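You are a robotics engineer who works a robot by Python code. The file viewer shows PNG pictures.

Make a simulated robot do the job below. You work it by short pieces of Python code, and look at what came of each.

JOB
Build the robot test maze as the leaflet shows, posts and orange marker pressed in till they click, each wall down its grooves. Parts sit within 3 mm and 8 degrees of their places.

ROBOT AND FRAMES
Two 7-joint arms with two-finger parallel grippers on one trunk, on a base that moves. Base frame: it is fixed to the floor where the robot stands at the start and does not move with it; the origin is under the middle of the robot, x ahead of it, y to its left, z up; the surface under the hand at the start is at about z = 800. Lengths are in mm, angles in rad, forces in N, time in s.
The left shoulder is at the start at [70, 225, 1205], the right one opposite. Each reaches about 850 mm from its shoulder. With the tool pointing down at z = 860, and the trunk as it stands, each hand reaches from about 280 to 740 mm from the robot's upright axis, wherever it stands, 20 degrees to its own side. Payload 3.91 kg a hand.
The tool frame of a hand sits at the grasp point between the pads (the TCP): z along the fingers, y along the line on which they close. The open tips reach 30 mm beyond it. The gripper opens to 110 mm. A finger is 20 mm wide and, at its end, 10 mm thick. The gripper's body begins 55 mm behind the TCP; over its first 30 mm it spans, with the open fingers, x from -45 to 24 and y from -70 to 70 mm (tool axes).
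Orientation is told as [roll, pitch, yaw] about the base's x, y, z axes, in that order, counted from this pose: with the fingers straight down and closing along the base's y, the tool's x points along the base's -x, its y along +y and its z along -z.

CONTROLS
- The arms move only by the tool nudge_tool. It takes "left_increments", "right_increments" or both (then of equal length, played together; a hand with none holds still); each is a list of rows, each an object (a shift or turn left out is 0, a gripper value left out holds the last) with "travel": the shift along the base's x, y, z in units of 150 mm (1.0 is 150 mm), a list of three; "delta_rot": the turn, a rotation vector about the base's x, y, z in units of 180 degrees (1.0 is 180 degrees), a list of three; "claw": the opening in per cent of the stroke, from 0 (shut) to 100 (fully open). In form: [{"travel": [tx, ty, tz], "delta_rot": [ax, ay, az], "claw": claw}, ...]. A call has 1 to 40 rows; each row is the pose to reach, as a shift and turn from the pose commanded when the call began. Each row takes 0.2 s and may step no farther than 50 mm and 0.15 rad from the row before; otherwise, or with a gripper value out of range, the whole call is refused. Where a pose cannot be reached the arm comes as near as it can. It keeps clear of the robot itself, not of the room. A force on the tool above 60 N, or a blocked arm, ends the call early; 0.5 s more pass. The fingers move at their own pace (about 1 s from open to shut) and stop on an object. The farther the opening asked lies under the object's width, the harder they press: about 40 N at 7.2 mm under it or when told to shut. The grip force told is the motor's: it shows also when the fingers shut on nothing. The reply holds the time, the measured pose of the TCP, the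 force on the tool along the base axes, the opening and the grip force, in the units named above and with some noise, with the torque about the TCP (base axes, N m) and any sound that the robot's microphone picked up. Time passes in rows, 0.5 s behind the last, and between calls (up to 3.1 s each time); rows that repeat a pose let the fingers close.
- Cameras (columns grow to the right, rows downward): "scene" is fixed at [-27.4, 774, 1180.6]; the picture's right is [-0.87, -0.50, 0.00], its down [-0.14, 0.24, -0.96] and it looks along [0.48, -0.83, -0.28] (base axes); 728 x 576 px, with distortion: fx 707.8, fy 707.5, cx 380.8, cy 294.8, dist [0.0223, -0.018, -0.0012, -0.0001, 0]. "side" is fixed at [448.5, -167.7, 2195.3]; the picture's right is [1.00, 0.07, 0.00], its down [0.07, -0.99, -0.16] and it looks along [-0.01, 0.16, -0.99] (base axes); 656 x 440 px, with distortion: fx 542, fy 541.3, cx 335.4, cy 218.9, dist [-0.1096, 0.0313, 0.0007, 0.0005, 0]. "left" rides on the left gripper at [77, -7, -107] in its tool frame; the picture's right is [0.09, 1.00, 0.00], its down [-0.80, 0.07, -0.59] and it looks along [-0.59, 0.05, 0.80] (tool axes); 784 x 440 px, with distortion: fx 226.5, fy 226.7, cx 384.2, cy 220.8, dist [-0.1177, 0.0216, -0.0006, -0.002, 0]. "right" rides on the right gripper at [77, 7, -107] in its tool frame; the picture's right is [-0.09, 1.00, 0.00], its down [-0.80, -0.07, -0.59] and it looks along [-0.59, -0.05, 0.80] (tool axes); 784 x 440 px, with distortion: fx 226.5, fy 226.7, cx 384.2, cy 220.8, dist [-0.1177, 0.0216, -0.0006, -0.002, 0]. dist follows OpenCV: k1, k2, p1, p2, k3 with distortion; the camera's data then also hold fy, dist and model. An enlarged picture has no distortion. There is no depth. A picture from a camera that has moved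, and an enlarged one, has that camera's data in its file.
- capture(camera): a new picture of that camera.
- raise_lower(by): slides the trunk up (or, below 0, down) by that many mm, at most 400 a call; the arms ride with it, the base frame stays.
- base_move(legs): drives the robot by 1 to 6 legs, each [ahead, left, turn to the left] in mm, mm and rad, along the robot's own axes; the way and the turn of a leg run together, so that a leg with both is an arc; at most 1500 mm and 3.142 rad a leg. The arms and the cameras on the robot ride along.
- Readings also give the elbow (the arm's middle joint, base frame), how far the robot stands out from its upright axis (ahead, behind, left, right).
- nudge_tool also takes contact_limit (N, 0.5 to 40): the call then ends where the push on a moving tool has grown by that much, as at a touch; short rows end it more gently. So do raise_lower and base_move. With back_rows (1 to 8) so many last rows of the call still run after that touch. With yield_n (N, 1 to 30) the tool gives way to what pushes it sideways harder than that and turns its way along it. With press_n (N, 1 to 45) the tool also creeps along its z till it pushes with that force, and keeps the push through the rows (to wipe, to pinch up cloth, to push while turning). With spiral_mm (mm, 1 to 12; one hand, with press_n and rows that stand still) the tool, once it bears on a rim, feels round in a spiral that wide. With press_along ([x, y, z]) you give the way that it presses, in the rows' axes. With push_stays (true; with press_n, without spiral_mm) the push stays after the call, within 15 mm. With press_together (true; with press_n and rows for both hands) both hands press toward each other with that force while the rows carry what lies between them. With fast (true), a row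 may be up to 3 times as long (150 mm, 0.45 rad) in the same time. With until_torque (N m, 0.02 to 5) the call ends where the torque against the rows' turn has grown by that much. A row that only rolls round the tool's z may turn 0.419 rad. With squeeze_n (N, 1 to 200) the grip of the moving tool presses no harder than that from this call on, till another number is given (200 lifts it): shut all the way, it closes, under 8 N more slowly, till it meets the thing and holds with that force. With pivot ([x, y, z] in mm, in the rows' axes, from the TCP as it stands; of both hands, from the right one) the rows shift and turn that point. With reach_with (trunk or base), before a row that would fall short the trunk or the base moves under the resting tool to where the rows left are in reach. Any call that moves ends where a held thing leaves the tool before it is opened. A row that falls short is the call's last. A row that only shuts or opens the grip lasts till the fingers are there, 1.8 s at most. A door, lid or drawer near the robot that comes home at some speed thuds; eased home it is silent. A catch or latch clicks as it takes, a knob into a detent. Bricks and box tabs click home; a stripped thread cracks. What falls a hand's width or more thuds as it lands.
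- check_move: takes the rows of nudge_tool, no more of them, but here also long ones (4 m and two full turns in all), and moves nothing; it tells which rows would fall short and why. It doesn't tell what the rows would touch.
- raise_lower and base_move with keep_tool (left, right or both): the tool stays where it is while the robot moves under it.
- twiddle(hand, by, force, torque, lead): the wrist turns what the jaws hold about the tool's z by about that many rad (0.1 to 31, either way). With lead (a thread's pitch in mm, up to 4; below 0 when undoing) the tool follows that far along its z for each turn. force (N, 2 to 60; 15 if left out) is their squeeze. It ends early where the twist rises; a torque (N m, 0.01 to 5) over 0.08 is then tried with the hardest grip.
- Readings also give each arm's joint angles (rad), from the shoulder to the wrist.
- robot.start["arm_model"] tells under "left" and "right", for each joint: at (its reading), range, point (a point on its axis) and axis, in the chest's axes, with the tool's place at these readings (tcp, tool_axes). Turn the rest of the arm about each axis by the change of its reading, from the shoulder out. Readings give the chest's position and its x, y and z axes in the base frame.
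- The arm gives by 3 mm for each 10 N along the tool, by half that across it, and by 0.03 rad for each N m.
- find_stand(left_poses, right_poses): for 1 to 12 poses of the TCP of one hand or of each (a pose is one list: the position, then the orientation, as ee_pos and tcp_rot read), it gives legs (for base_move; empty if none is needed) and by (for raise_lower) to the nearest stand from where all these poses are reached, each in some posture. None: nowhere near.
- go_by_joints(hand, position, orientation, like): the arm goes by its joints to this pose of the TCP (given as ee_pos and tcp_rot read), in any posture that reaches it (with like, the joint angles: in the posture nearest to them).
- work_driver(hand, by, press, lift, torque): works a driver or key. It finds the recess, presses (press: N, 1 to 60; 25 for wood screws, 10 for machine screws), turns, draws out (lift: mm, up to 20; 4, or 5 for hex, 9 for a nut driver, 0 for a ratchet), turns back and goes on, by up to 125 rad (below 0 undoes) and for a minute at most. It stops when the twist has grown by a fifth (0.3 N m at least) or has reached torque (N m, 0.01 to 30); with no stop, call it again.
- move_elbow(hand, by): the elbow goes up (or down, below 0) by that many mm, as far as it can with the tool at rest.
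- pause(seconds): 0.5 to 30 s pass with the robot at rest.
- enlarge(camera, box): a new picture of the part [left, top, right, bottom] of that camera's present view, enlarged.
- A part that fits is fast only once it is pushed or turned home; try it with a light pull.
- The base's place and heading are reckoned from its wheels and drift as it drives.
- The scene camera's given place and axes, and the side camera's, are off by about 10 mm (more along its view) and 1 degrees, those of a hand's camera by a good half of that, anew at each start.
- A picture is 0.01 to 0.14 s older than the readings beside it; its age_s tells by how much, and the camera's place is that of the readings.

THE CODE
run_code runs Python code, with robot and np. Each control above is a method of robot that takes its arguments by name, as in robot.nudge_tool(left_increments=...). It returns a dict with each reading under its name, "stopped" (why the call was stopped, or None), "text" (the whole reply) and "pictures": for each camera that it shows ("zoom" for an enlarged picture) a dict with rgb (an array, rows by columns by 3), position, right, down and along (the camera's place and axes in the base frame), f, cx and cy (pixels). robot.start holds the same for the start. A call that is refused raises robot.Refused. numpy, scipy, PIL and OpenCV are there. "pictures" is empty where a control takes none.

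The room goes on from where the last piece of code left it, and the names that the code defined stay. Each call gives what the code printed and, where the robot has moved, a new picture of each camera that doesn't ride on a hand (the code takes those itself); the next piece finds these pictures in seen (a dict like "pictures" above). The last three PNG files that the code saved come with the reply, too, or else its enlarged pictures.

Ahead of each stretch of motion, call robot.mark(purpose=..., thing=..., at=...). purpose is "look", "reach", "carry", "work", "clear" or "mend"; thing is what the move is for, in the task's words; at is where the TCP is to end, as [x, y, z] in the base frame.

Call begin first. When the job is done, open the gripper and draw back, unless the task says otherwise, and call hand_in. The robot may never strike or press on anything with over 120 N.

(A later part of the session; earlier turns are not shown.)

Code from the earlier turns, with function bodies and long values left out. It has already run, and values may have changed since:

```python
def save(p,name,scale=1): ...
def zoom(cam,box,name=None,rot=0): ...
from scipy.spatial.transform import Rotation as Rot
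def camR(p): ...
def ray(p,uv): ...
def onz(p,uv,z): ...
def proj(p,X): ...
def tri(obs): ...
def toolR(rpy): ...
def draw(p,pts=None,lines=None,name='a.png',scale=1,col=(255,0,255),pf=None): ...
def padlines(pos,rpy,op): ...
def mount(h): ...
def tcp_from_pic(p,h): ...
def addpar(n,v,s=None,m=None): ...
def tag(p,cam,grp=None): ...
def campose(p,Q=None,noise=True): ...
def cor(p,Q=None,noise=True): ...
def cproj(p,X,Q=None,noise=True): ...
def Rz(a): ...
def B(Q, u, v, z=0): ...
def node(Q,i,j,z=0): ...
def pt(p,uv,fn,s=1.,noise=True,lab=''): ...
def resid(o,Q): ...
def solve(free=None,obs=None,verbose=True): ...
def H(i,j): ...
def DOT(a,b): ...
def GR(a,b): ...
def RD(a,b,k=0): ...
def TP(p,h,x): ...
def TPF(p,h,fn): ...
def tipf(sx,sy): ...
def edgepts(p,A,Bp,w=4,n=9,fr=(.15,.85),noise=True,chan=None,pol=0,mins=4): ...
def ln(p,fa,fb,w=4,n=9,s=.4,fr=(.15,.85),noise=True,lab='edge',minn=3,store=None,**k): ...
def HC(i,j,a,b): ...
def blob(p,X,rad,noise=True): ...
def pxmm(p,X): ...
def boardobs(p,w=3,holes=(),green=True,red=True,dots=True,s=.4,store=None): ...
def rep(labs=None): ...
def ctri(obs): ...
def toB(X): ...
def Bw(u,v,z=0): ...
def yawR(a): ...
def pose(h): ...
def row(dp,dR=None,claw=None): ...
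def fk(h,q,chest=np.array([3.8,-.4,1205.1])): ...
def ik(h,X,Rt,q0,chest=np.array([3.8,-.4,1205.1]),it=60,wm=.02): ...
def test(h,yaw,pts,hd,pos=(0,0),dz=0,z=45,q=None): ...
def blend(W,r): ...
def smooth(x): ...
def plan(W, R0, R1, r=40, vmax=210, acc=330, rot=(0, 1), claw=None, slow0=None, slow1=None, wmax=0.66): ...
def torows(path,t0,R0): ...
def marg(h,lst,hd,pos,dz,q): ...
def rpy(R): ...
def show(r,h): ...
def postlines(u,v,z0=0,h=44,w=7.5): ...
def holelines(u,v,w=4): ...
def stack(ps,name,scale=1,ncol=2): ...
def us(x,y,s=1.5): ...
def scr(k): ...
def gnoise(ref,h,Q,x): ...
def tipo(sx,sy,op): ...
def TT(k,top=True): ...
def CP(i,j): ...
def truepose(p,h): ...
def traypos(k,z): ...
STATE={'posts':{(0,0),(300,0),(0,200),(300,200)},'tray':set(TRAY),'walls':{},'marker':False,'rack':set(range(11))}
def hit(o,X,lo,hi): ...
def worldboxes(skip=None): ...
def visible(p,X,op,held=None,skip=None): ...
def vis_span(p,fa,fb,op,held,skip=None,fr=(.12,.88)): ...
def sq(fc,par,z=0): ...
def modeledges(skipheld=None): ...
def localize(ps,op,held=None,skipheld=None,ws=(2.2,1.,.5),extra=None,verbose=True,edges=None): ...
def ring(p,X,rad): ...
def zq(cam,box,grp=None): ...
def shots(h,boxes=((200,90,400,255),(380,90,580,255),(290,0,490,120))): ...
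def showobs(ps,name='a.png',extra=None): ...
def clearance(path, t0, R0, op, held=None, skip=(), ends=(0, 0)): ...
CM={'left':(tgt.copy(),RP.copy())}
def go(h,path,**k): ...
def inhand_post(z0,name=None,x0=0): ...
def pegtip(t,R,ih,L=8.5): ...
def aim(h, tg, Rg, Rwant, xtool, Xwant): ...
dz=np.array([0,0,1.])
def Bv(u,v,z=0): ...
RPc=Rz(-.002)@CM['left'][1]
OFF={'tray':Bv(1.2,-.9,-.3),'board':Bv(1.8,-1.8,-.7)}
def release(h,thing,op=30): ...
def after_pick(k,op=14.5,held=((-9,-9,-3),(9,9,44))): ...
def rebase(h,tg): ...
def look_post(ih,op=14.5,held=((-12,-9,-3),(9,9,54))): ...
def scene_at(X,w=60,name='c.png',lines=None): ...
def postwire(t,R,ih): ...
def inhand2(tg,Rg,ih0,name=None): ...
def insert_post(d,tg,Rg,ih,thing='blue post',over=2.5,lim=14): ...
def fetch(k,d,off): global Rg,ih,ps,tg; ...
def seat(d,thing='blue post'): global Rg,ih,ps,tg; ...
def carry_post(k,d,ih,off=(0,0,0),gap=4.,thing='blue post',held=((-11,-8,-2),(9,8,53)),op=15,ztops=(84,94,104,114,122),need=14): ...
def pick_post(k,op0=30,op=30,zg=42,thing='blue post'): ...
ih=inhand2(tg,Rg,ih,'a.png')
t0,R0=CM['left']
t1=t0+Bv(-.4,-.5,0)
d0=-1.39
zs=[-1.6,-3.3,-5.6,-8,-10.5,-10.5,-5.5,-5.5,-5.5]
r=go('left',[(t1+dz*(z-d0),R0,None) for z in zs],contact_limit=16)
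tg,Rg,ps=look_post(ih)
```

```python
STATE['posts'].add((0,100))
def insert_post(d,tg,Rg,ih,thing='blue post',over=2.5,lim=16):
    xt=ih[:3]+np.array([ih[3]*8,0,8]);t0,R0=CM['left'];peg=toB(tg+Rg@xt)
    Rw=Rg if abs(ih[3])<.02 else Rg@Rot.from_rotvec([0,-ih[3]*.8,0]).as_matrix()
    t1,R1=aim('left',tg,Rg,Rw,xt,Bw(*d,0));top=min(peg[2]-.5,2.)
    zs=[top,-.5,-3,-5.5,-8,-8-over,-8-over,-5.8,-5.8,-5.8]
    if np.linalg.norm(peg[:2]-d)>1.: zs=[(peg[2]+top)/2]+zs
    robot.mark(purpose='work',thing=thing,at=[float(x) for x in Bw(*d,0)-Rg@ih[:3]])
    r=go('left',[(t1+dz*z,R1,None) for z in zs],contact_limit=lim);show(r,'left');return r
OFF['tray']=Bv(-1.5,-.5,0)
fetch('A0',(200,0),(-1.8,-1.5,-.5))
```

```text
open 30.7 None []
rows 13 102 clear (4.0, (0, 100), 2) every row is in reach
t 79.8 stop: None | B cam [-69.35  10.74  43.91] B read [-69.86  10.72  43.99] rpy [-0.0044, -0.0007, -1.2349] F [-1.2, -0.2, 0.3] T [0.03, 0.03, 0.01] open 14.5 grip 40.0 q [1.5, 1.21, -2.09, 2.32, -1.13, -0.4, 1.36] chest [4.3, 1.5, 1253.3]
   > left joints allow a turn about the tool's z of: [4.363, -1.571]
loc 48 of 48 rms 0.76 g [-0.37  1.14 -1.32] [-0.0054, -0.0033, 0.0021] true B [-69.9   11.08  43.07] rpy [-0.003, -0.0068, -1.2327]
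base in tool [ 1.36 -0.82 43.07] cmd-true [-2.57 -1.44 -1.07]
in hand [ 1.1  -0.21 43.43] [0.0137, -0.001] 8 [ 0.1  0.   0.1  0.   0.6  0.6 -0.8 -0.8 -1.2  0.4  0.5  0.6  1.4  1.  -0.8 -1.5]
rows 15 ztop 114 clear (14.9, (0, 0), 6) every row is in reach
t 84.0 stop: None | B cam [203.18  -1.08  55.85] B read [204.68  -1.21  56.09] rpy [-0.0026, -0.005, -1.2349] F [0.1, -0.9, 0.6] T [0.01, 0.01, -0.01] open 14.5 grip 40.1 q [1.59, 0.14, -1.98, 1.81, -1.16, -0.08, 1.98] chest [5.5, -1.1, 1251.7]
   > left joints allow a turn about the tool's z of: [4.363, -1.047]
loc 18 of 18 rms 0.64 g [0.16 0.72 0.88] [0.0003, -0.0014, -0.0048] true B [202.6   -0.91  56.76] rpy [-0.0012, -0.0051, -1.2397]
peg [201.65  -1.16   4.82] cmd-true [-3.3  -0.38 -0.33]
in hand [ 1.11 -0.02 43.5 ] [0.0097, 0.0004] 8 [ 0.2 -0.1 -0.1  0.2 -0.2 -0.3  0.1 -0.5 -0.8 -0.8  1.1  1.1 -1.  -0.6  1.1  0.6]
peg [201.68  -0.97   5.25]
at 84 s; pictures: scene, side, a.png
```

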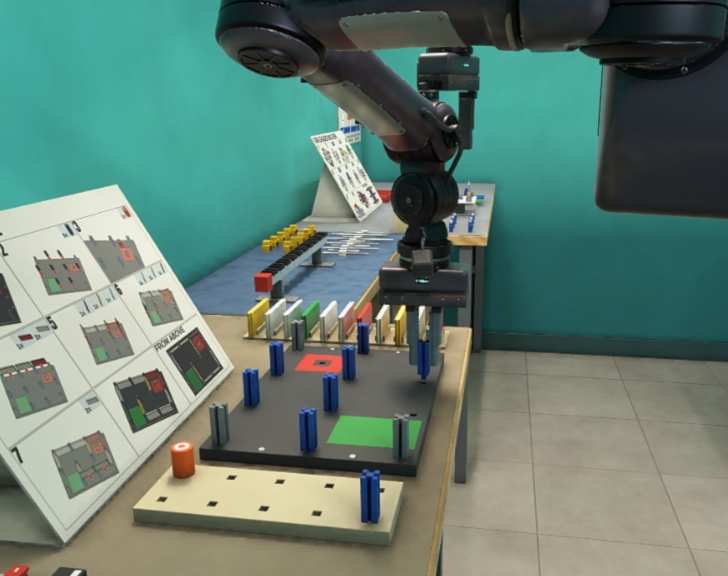

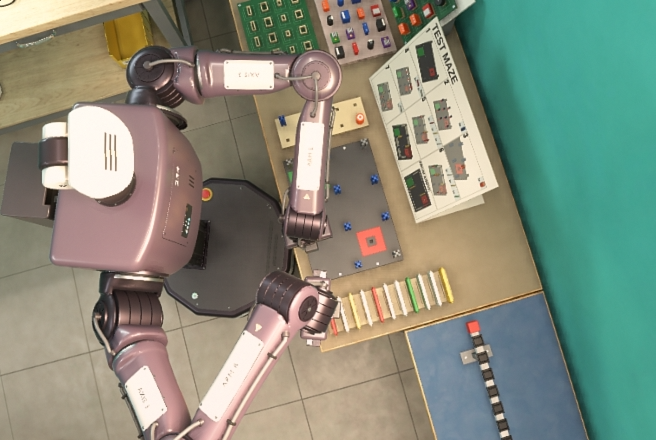

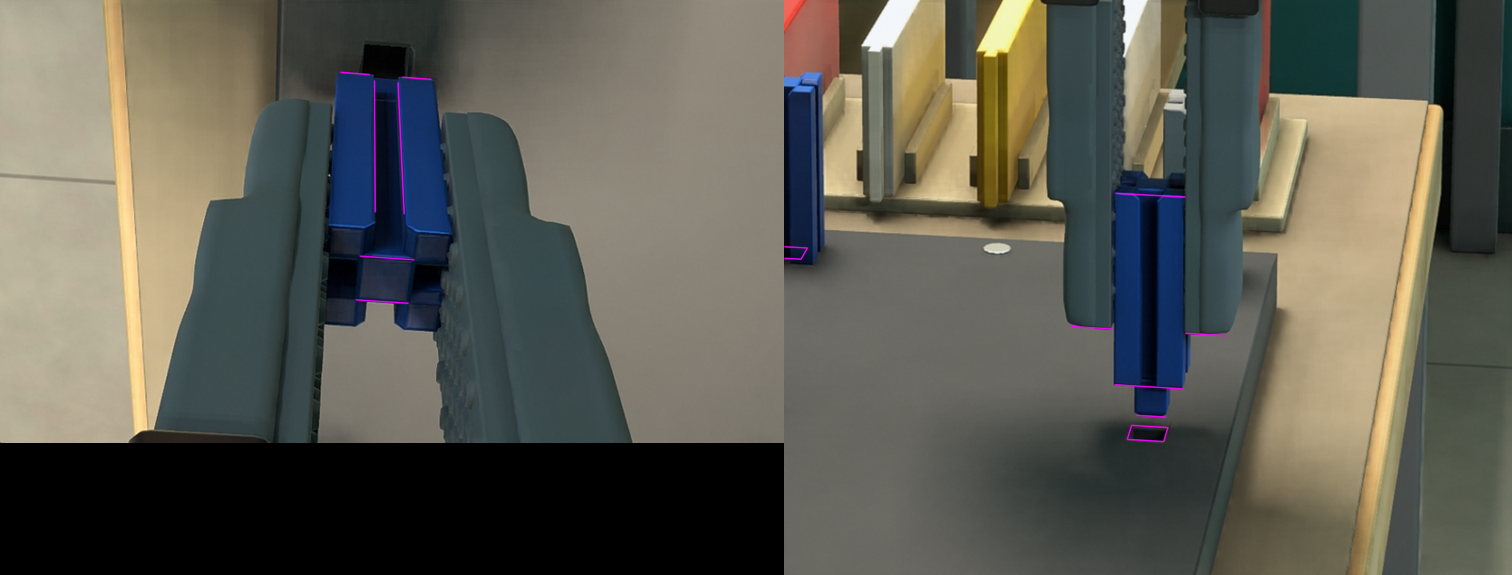

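```python
seat((200,0))
OFF['tray']=Bv(-2.,-1.,-.3)
fetch('B0',(100,0),(-2.5,-1.,-.5))
```

```text
t 86.3 stop: None | B cam [199.95   1.77  42.3 ] B read [201.82  -0.29  43.79] rpy [-0.0, -0.0041, -1.234] F [-1.1, -2.0, -7.7] T [-0.01, -0.06, -0.03] open 14.5 grip 39.7 q [1.56, 0.14, -2.0, 1.8, -1.14, -0.11, 1.97] chest [5.7, -1.2, 1251.5]
   > left joints allow a turn about the tool's z of: [5.236, -1.047]
   > heard: snap
loc 17 of 17 rms 0.58 g [-1.72  0.08  1.87] [-0.0012, 0.0012, -0.0053] true B [199.4   -0.39  44.22] rpy [-0.0015, -0.0048, -1.2393]
peg [198.46  -0.48  -7.79] cmd-true [-1.78  0.07  1.16]
base [198.5   -0.46   0.71]
open 30.3 None []
rows 16 102 clear (5.5, 'B0', 13) every row is in reach
t 92.6 stop: None | B cam [-121.44    9.92   43.81] B read [-120.58   10.29   42.79] rpy [-0.0011, 0.0009, -1.2321] F [-0.9, 2.4, 0.1] T [0.14, 0.04, 0.02] open 14.4 grip 39.7 q [1.55, 1.44, -2.15, 2.34, -1.12, -0.41, 1.14] chest [3.7, 0.6, 1251.5]
   > left joints allow a turn about the tool's z of: [4.189, -1.745]
loc 37 of 37 rms 0.24 g [ 0.63 -0.93 -1.02] [-0.0027, -0.0001, 0.0009] true B [-120.08   10.18   42.99] rpy [-0.0018, -0.0017, -1.2312]
base in tool [-1.03 -0.02 42.99] cmd-true [-0.89 -1.1  -1.29]
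in hand [-2.17 -0.14 43.32] [0.0171, -0.0029] 7 [ 0.   0.   0.  -0.   0.6  0.7 -0.7 -0.7  0.7  0.8  0.3  0.5 -1.3 -1. ]
rows 14 ztop 114 clear (16.3, (0, 0), 7) every row is in reach
t 96.2 stop: None | B cam [99.73  1.   55.74] B read [99.8   1.92 56.59] rpy [-0.0019, -0.0048, -1.2331] F [0.3, 0.2, -0.7] T [0.03, 0.0, -0.03] open 14.4 grip 39.9 q [1.6, 0.48, -2.03, 2.11, -1.16, -0.21, 1.92] chest [4.6, -0.8, 1249.0]
   > left joints allow a turn about the tool's z of: [5.061, -1.047]
loc 15 of 15 rms 0.77 g [ 0.36 -0.13  0.12] [-0.0039, -0.0003, 0.001] true B [100.37   1.25  56.15] rpy [-0.003, -0.0086, -1.2321]
peg [102.84   0.95   4.35] cmd-true [-5.04 -2.11  0.17]
in hand [-2.13  0.04 43.17] [0.0157, -0.0006] 8 [ 0.4  0.4  0.3  0.5 -0.2 -0.2  0.3 -0.7  0.3  0.4 -0.3 -0.3 -0.9 -0.7  0.8  0.7]
peg [102.81   1.13   5.  ]
at 96 s; pictures: scene, side, a.png
```

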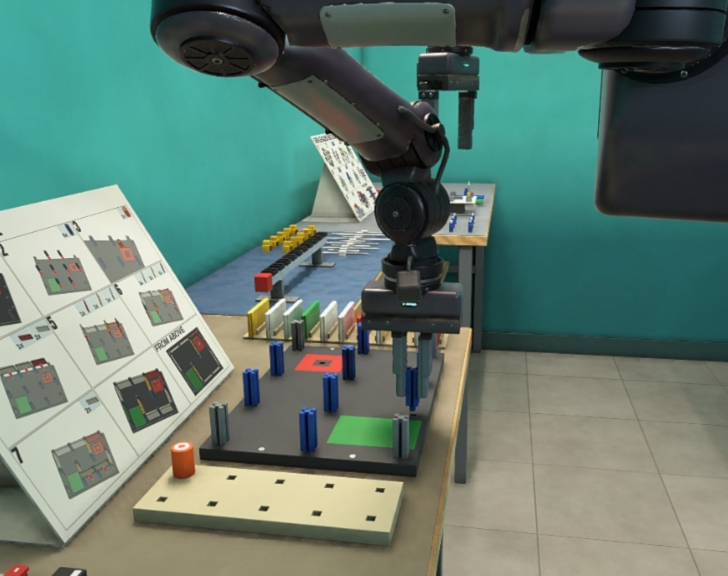

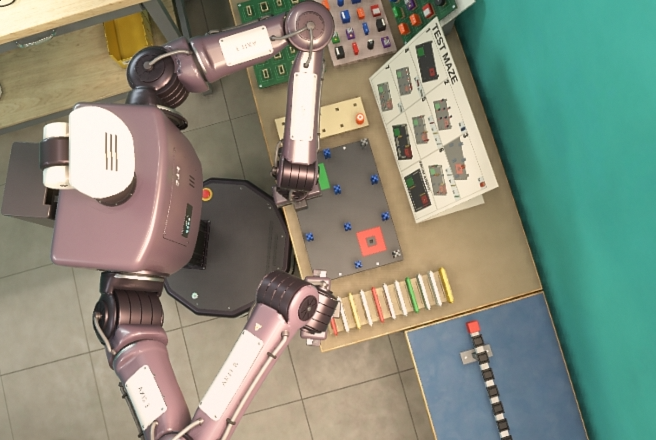

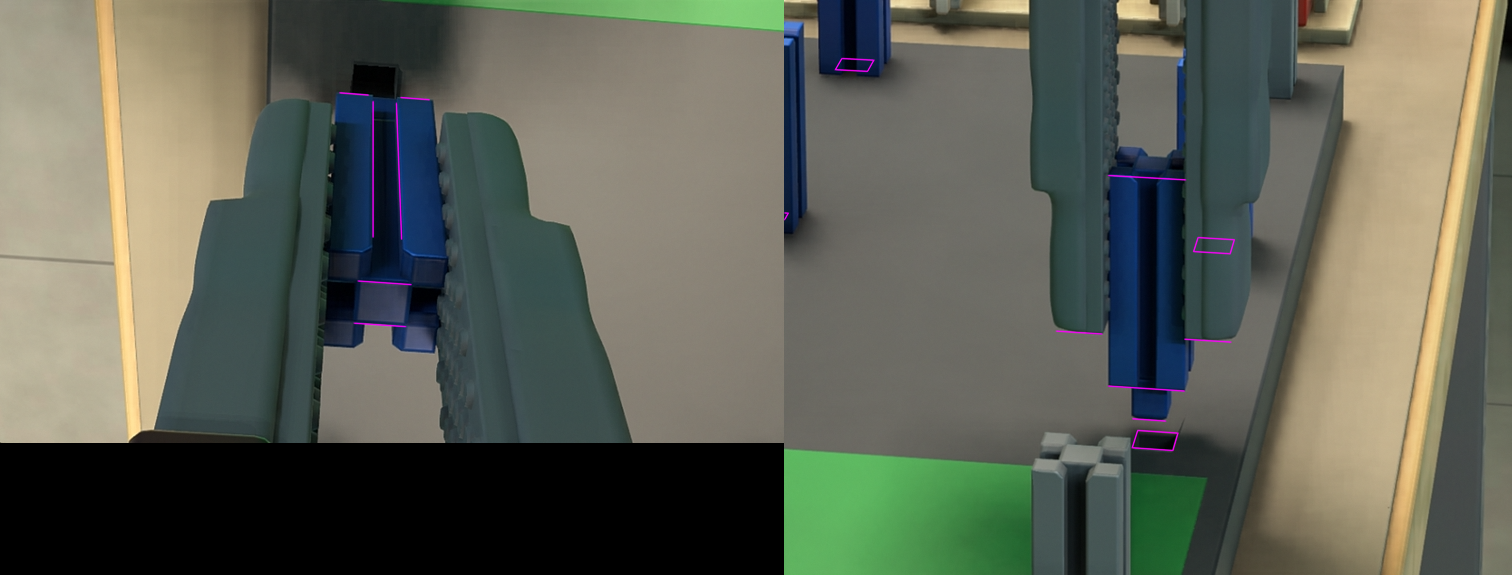

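```python
p=zq('left',[350,150,420,200],ps[0]['grp']);draw(p,lines=holelines(100,0,3.93)+holelines(100,0,4.5),name='a.png',scale=1.5,pf=cproj);showobs(ps,'b.png')
p=scene_at(Bw(200,0,8),w=40,name='c.png',lines=postlines(200,0))
```

```text
at 96 s; pictures: a.png, b.png, c.png
```

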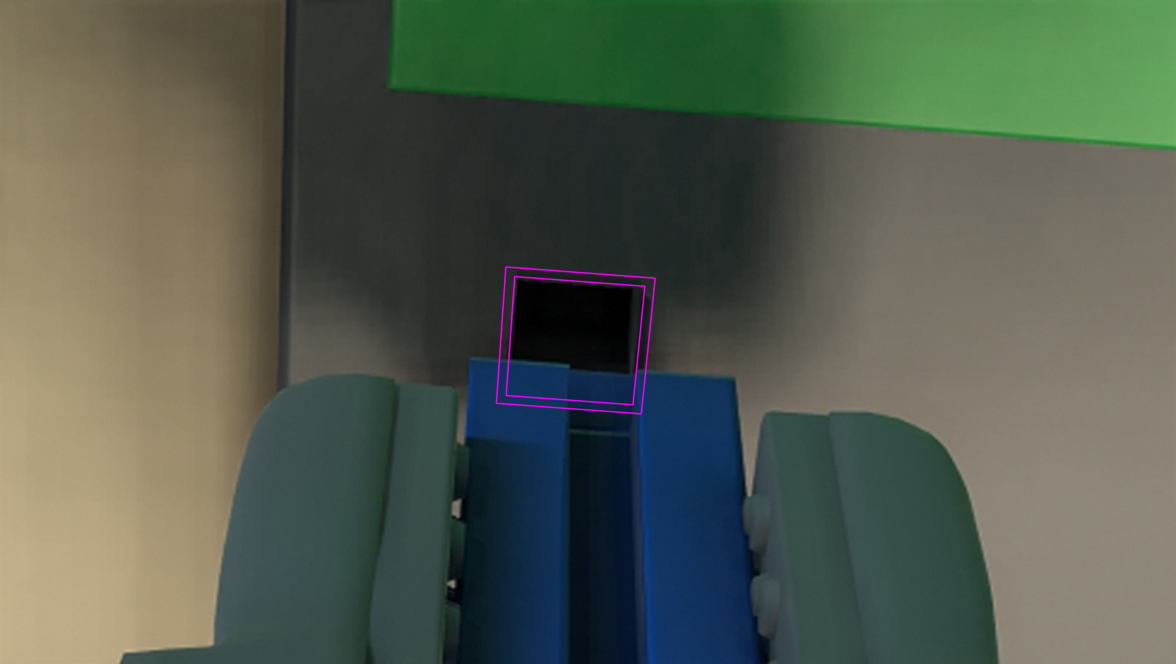

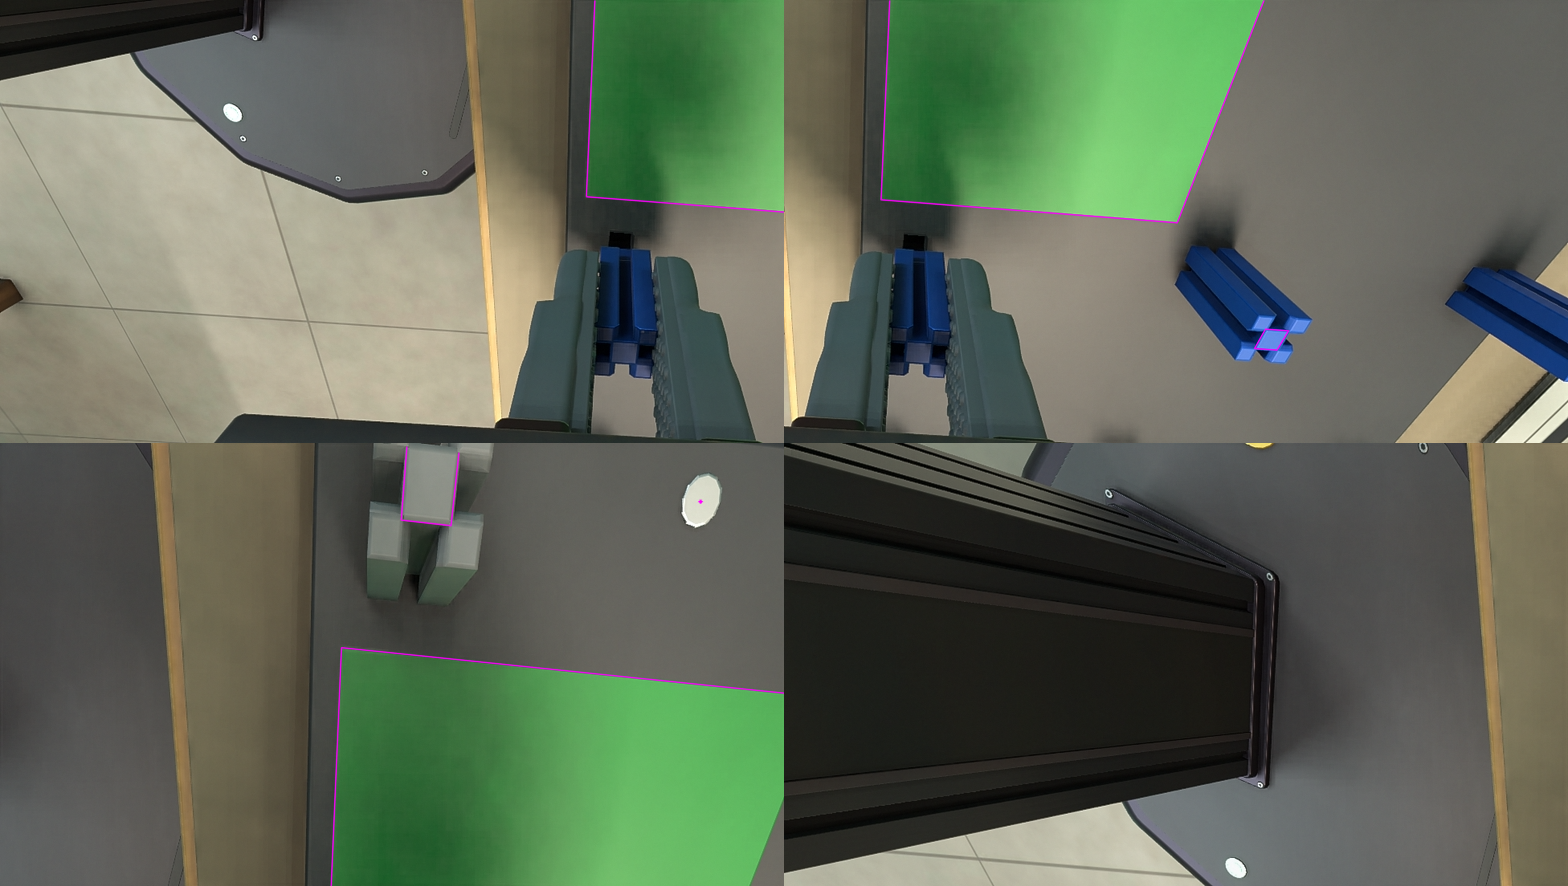

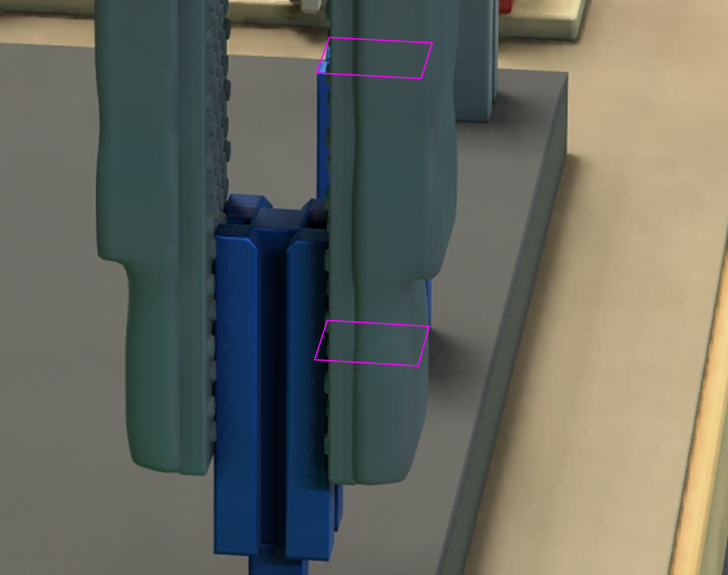

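```python
seat((100,0))
release('left','blue post')
OFF['tray']=Bv(-1.8,-1.,-.3)
r=pick_post('M',op=40,zg=38,thing='orange marker')
tg,Rg,x,ps=after_pick('M',24,((-14,-13,6),(14,13,40)))
p=zq('left',[335,158,440,250],ps[0]['grp']);save(p,'a.png',1.5)
```

```text
t 98.8 stop: None | B cam [97.45  0.02 46.32] B read [97.15 -0.42 46.39] rpy [0.0007, -0.0107, -1.2327] F [1.6, -3.7, -0.5] T [-0.12, -0.08, -0.01] open 14.4 grip 40.0 q [1.58, 0.48, -2.06, 2.1, -1.13, -0.24, 1.9] chest [5.0, -0.5, 1250.9]
   > left joints allow a turn about the tool's z of: [5.061, -1.222]
loc 16 of 16 rms 1.12 g [-0.43  0.33 -0.99] [-0.0021, 0.0008, 0.0018] true B [97.17 -0.28 45.46] rpy [-0.0007, -0.0124, -1.2308]
peg [99.8  -0.29 -6.18] cmd-true [-4.65 -1.71  0.06]
base [99.83 -0.28  2.32]
Traceback (most recent call last):
  File "code47", line 2, in <module>
    seat((100,0))
    ~~~~^^^^^^^^^
  File "code38", line 7, in seat
    assert ok,'not seated'
           ^^
AssertionError: not seated
at 99 s; pictures: scene, side, 296_zoom.png, 297_zoom.png, 298_zoom.png
```

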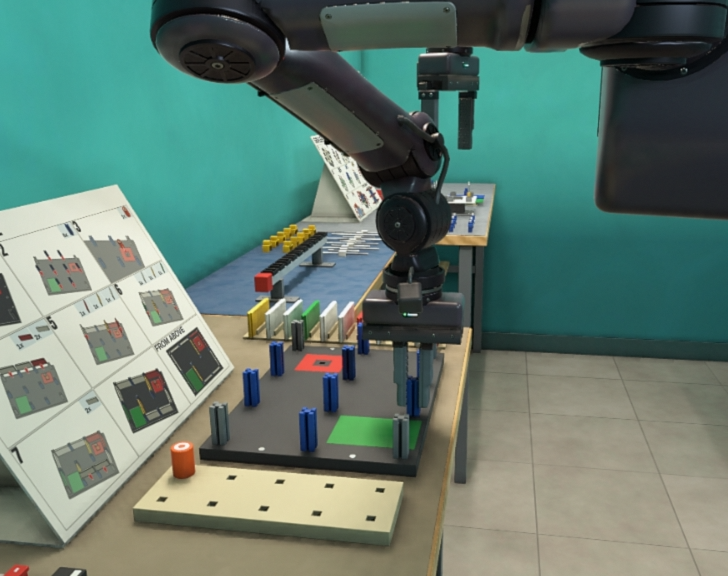

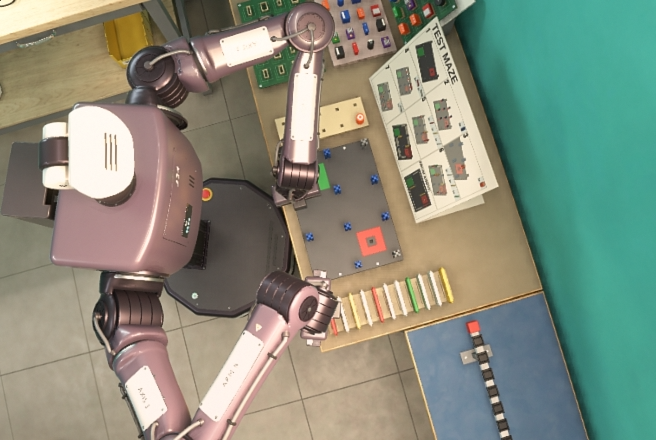

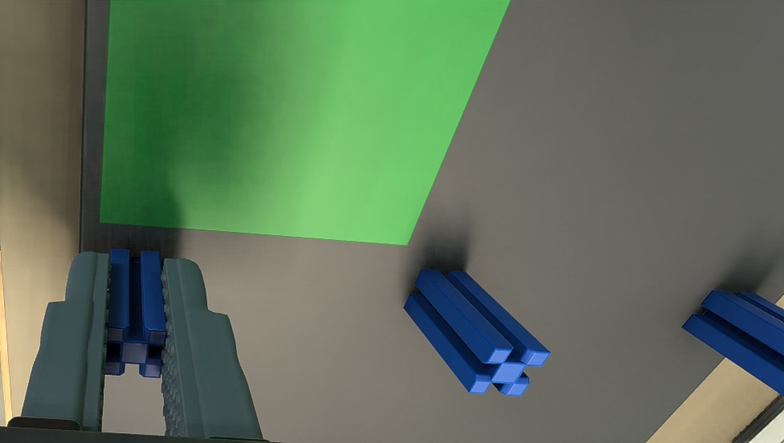

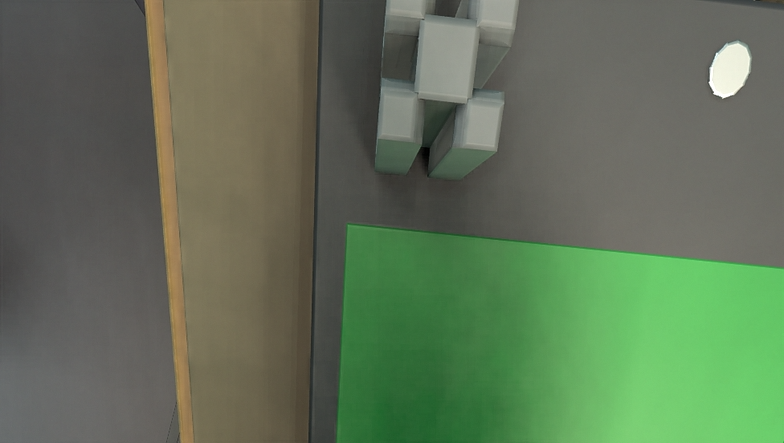

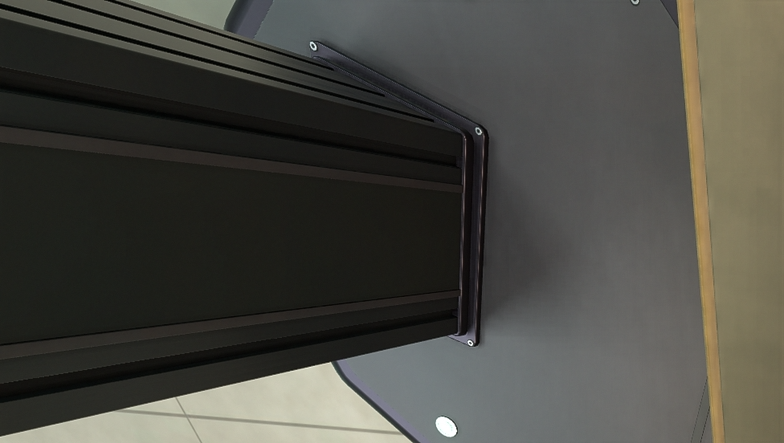

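```python
t0,R0=CM['left'];t1=t0+Bv(.7,.1,0);d0=-5.8
zs=[-7,-9,-11,-13,-13,-9,-5.9,-5.9,-5.9]
robot.mark(purpose='work',thing='blue post',at=[float(x) for x in Bw(97.4,0,43.2)])
r=go('left',[(t1+dz*(z-d0),R0,None) for z in zs],contact_limit=28);show(r,'left')
tg,Rg,ps=look_post(ih);ih=inhand2(tg,Rg,ih,'a.png');print('base',toB(pegtip(tg,Rg,ih,0)))
```

```text
t 100.8 stop: None | B cam [97.42 -0.02 46.53] B read [97.15 -0.42 46.49] rpy [0.0017, -0.012, -1.2324] F [2.5, -3.5, -0.8] T [-0.13, -0.09, 0.04] open 14.4 grip 40.1 q [1.57, 0.49, -2.06, 2.11, -1.13, -0.25, 1.9] chest [5.0, -0.6, 1250.9]
   > left joints allow a turn about the tool's z of: [5.061, -1.222]
loc 16 of 16 rms 1.13 g [-0.46  0.34 -0.99] [-0.0018, 0.0008, 0.002] true B [97.09 -0.33 45.64] rpy [0.0003, -0.0134, -1.2304]
peg [99.78 -0.28 -6.  ] cmd-true [-3.87 -1.56 -0.22]
in hand [-1.59 -0.   42.07] [0.0099, -0.0017] 8 [-0.1 -0.1 -0.1  0.   2.5  2.7  2.   2.6  0.5  0.6 -0.6 -0.6 -0.7 -0.6  0.6  0.7]
base [99.24 -0.33  3.59]
at 101 s; pictures: scene, side, a.png
```

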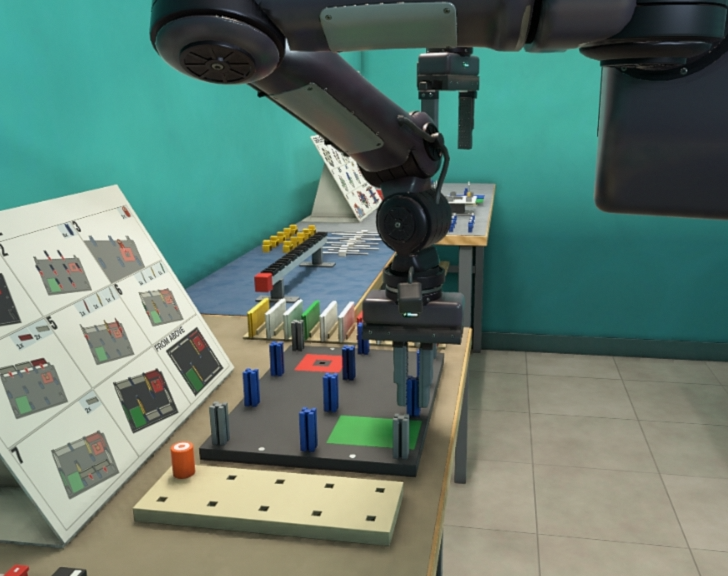

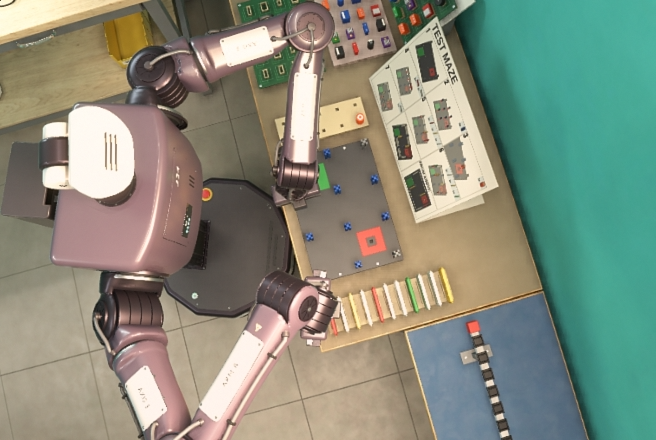

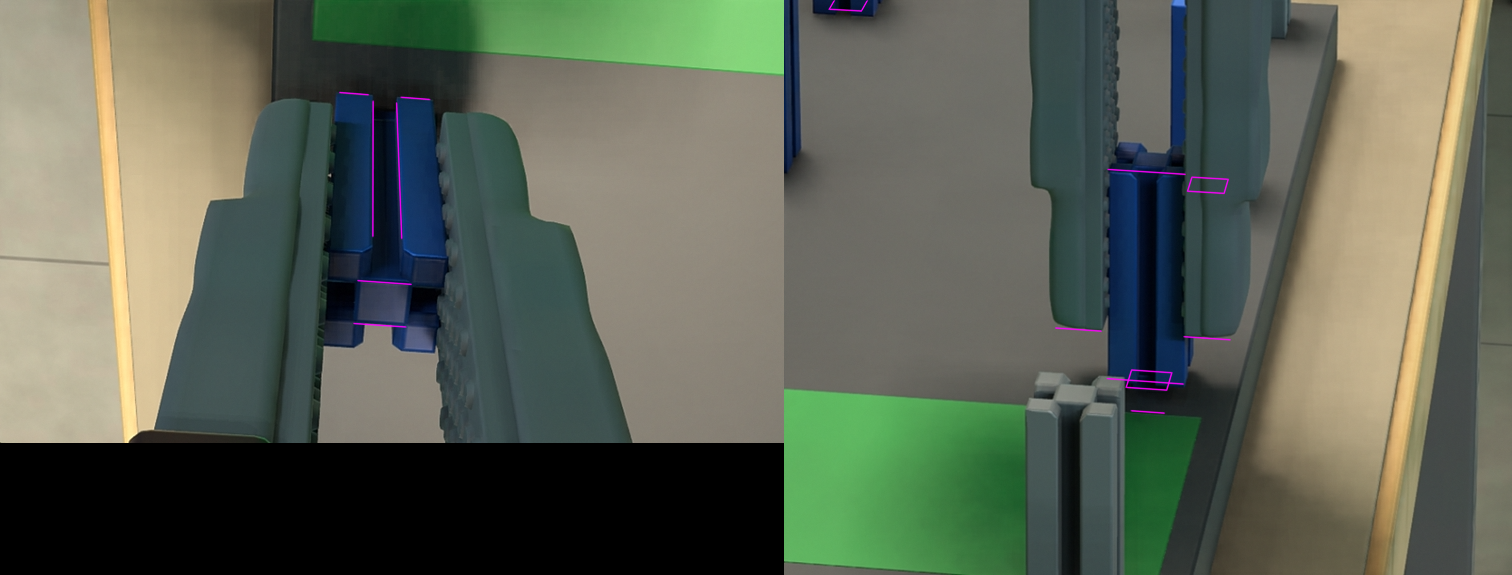

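```python
ih=np.array([-2.13,0.04,43.17,.0157,0])
t0,R0=CM['left'];t1=t0+Bv(1.2,.5,0);d0=-5.9
zs=[-6.3,-8,-10,-12,-13,-13,-13]
r=go('left',[(t1+dz*(z-d0),R0,None) for z in zs],contact_limit=28);show(r,'left')
tg,Rg,ps=look_post(ih);print('base',toB(pegtip(tg,Rg,ih,0)))
p=scene_at(Bw(100,0,8),w=35,name='c.png',lines=postlines(100,0))
```

```text
t 102.4 stop: None | B cam [96.43  0.19 42.43] B read [98.42 -0.45 43.49] rpy [-0.0019, -0.0046, -1.2327] F [1.3, -1.2, 13.7] T [0.05, 0.06, 0.01] open 14.4 grip 39.8 q [1.57, 0.48, -2.06, 2.09, -1.13, -0.24, 1.9] chest [4.1, -1.2, 1251.3]
   > left joints allow a turn about the tool's z of: [5.061, -1.222]
   > heard: snap
loc 15 of 15 rms 0.88 g [-0.03 -0.8   0.2 ] [-0.0039, -0.0017, 0.0009] true B [97.62 -0.01 42.96] rpy [-0.0016, -0.0089, -1.2317]
peg [100.08  -0.06  -8.69] cmd-true [-3.2  -1.38 -4.64]
base [100.13  -0.05  -0.18]
at 102 s; pictures: scene, side, c.png
```

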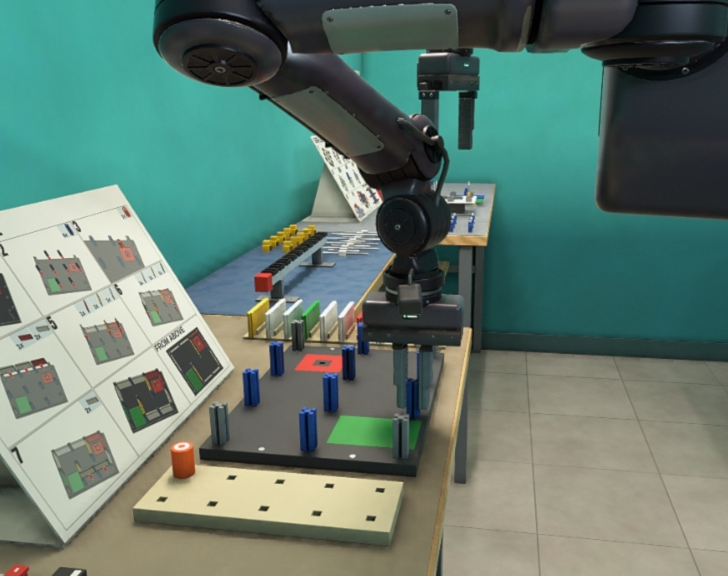

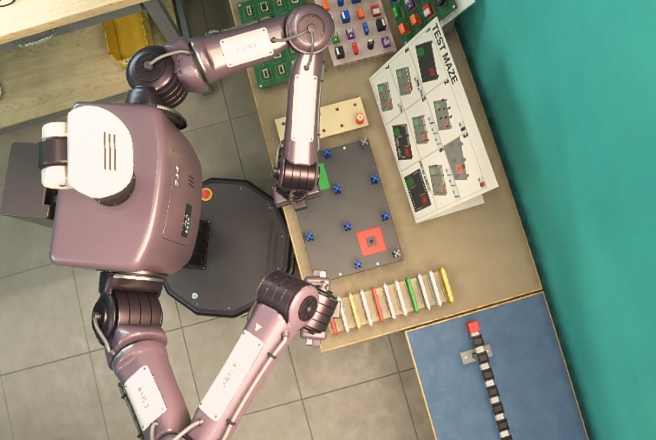

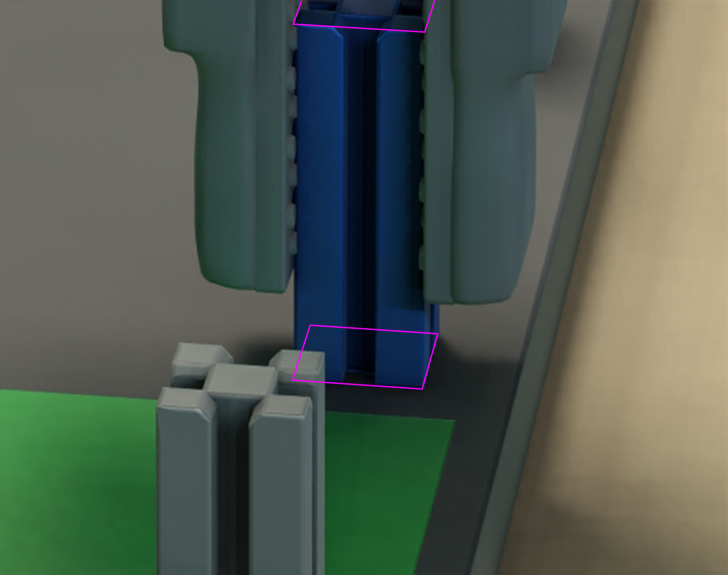

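```python
t0,R0=CM['left']
r=go('left',[(t0+dz*z,R0,None) for z in(4,6.8,6.8,6.8)]);show(r,'left')
assert r['left_wrist_force'][2]<-2.5
STATE['posts'].add((100,0))
release('left','blue post')
OFF['tray']=Bv(-1.6,-1.,-.3)
r=pick_post('M',op=40,zg=38,thing='orange marker')
tg,Rg,x,ps=after_pick('M',24,((-14,-13,6),(14,13,40)))
p=zq('left',[335,158,440,250],ps[0]['grp']);save(p,'a.png',1.5);PM0=p
```

```text
t 103.3 stop: None | B cam [96.46  0.17 42.45] B read [98.45 -0.36 43.49] rpy [-0.0026, -0.0036, -1.2327] F [2.4, -0.6, -4.2] T [0.0, -0.03, -0.01] open 14.4 grip 40.2 q [1.57, 0.48, -2.06, 2.09, -1.14, -0.24, 1.9] chest [5.8, -0.7, 1252.3]
   > left joints allow a turn about the tool's z of: [5.061, -1.222]
open 30.4 None []
rows 15 102 clear (4.6, 'M', 12) every row is in reach
t 108.6 stop: None | B cam [-72.34 209.26  36.21] B read [-71.44 210.75  36.49] rpy [-0.0026, -0.0031, -1.2286] F [1.9, -0.3, 0.1] T [0.02, -0.05, -0.03] open 20.4 grip 39.8 q [1.68, 0.95, -2.18, 1.68, -1.04, 0.01, 1.05] chest [4.7, 0.2, 1249.9]
   > left joints allow a turn about the tool's z of: [4.189, -2.094]
loc 45 of 45 rms 0.73 g [ 0.19 -0.56  1.22] [0.0026, -0.0001, -0.0009] true B [-72.   209.29  37.25] rpy [-0.0016, -0.0006, -1.2295]
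base in tool [-0.77  0.65 37.25] cmd-true [-0.81 -0.41  0.45]
at 109 s; pictures: scene, side, a.png
```

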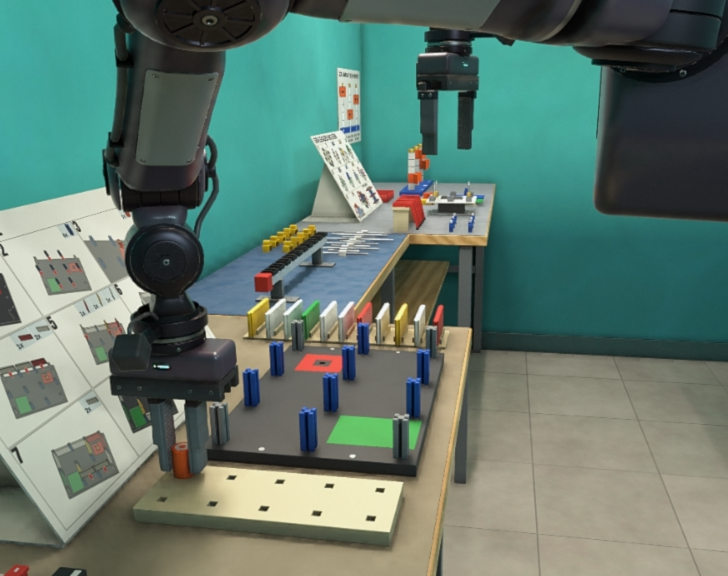

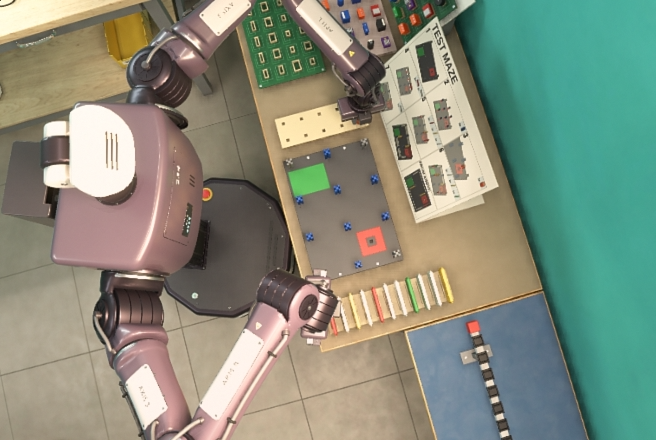

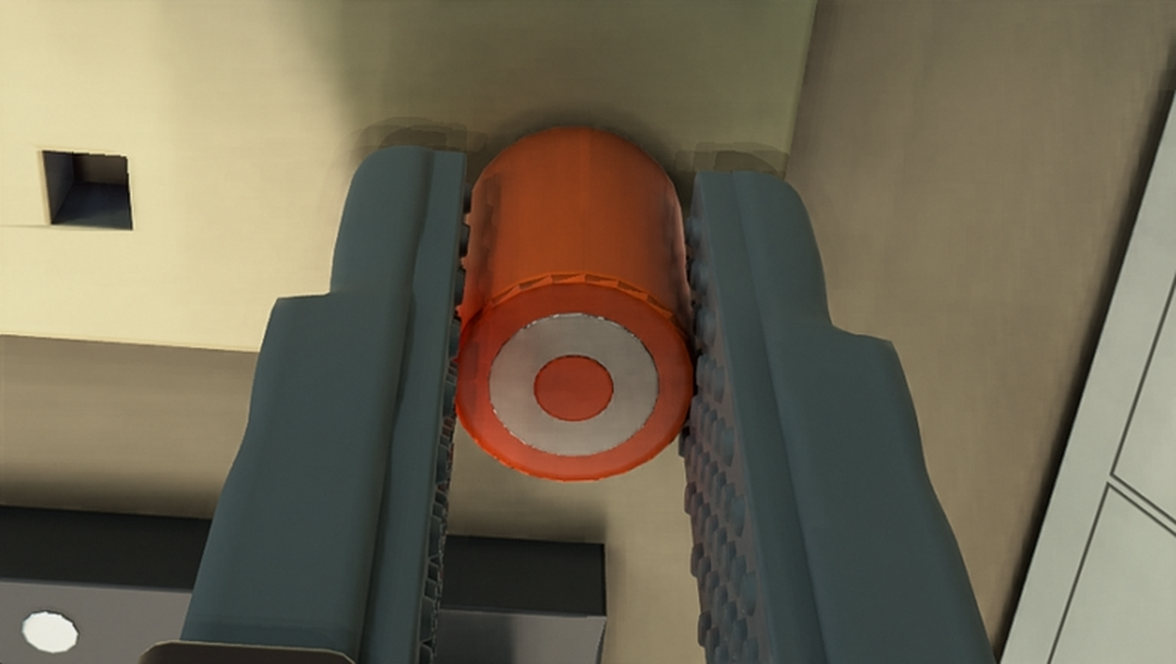

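```python
ih=np.array([-.8,0,37.25,0,0])
carry_post('M',(250,150),ih,off=(-2.2,-2.,-.3),gap=5,thing='orange marker',held=((-12,-11,7),(11,11,46)),op=21)
HM=((-14,-12,6),(13,12,47))
tg,Rg,ps=look_post(ih,20.4,HM)
PM1=zq('left',[335,158,440,250],ps[0]['grp']);save(PM1,'a.png',1.5)
SM1=scene_at(Bw(250,150,25),w=40,name='b.png',lines=holelines(250,150));showobs(ps,'c.png')
```

```text
rows 16 ztop 114 clear (21.4, (0, 200), 5) every row is in reach
t 113.0 stop: None | B cam [248.27 147.75  52.12] B read [248.1  146.5   52.49] rpy [-0.0039, -0.0007, -1.2308] F [0.0, -0.2, -0.2] T [0.0, -0.01, -0.03] open 20.4 grip 40.1 q [1.56, 0.05, -1.98, 1.2, -1.18, 0.13, 1.52] chest [4.9, -1.2, 1250.4]
   > left joints allow a turn about the tool's z of: [4.887, -1.571]
loc 25 of 25 rms 0.72 g [ 0.92  0.11 -0.71] [-0.0022, -0.001, 0.002] true B [248.72 148.82  51.6 ] rpy [-0.0037, -0.0032, -1.2287]
peg [249.67 148.65   5.85] cmd-true [-1.72 -0.82 -1.15]
at 113 s; pictures: scene, side, a.png, b.png, c.png
```

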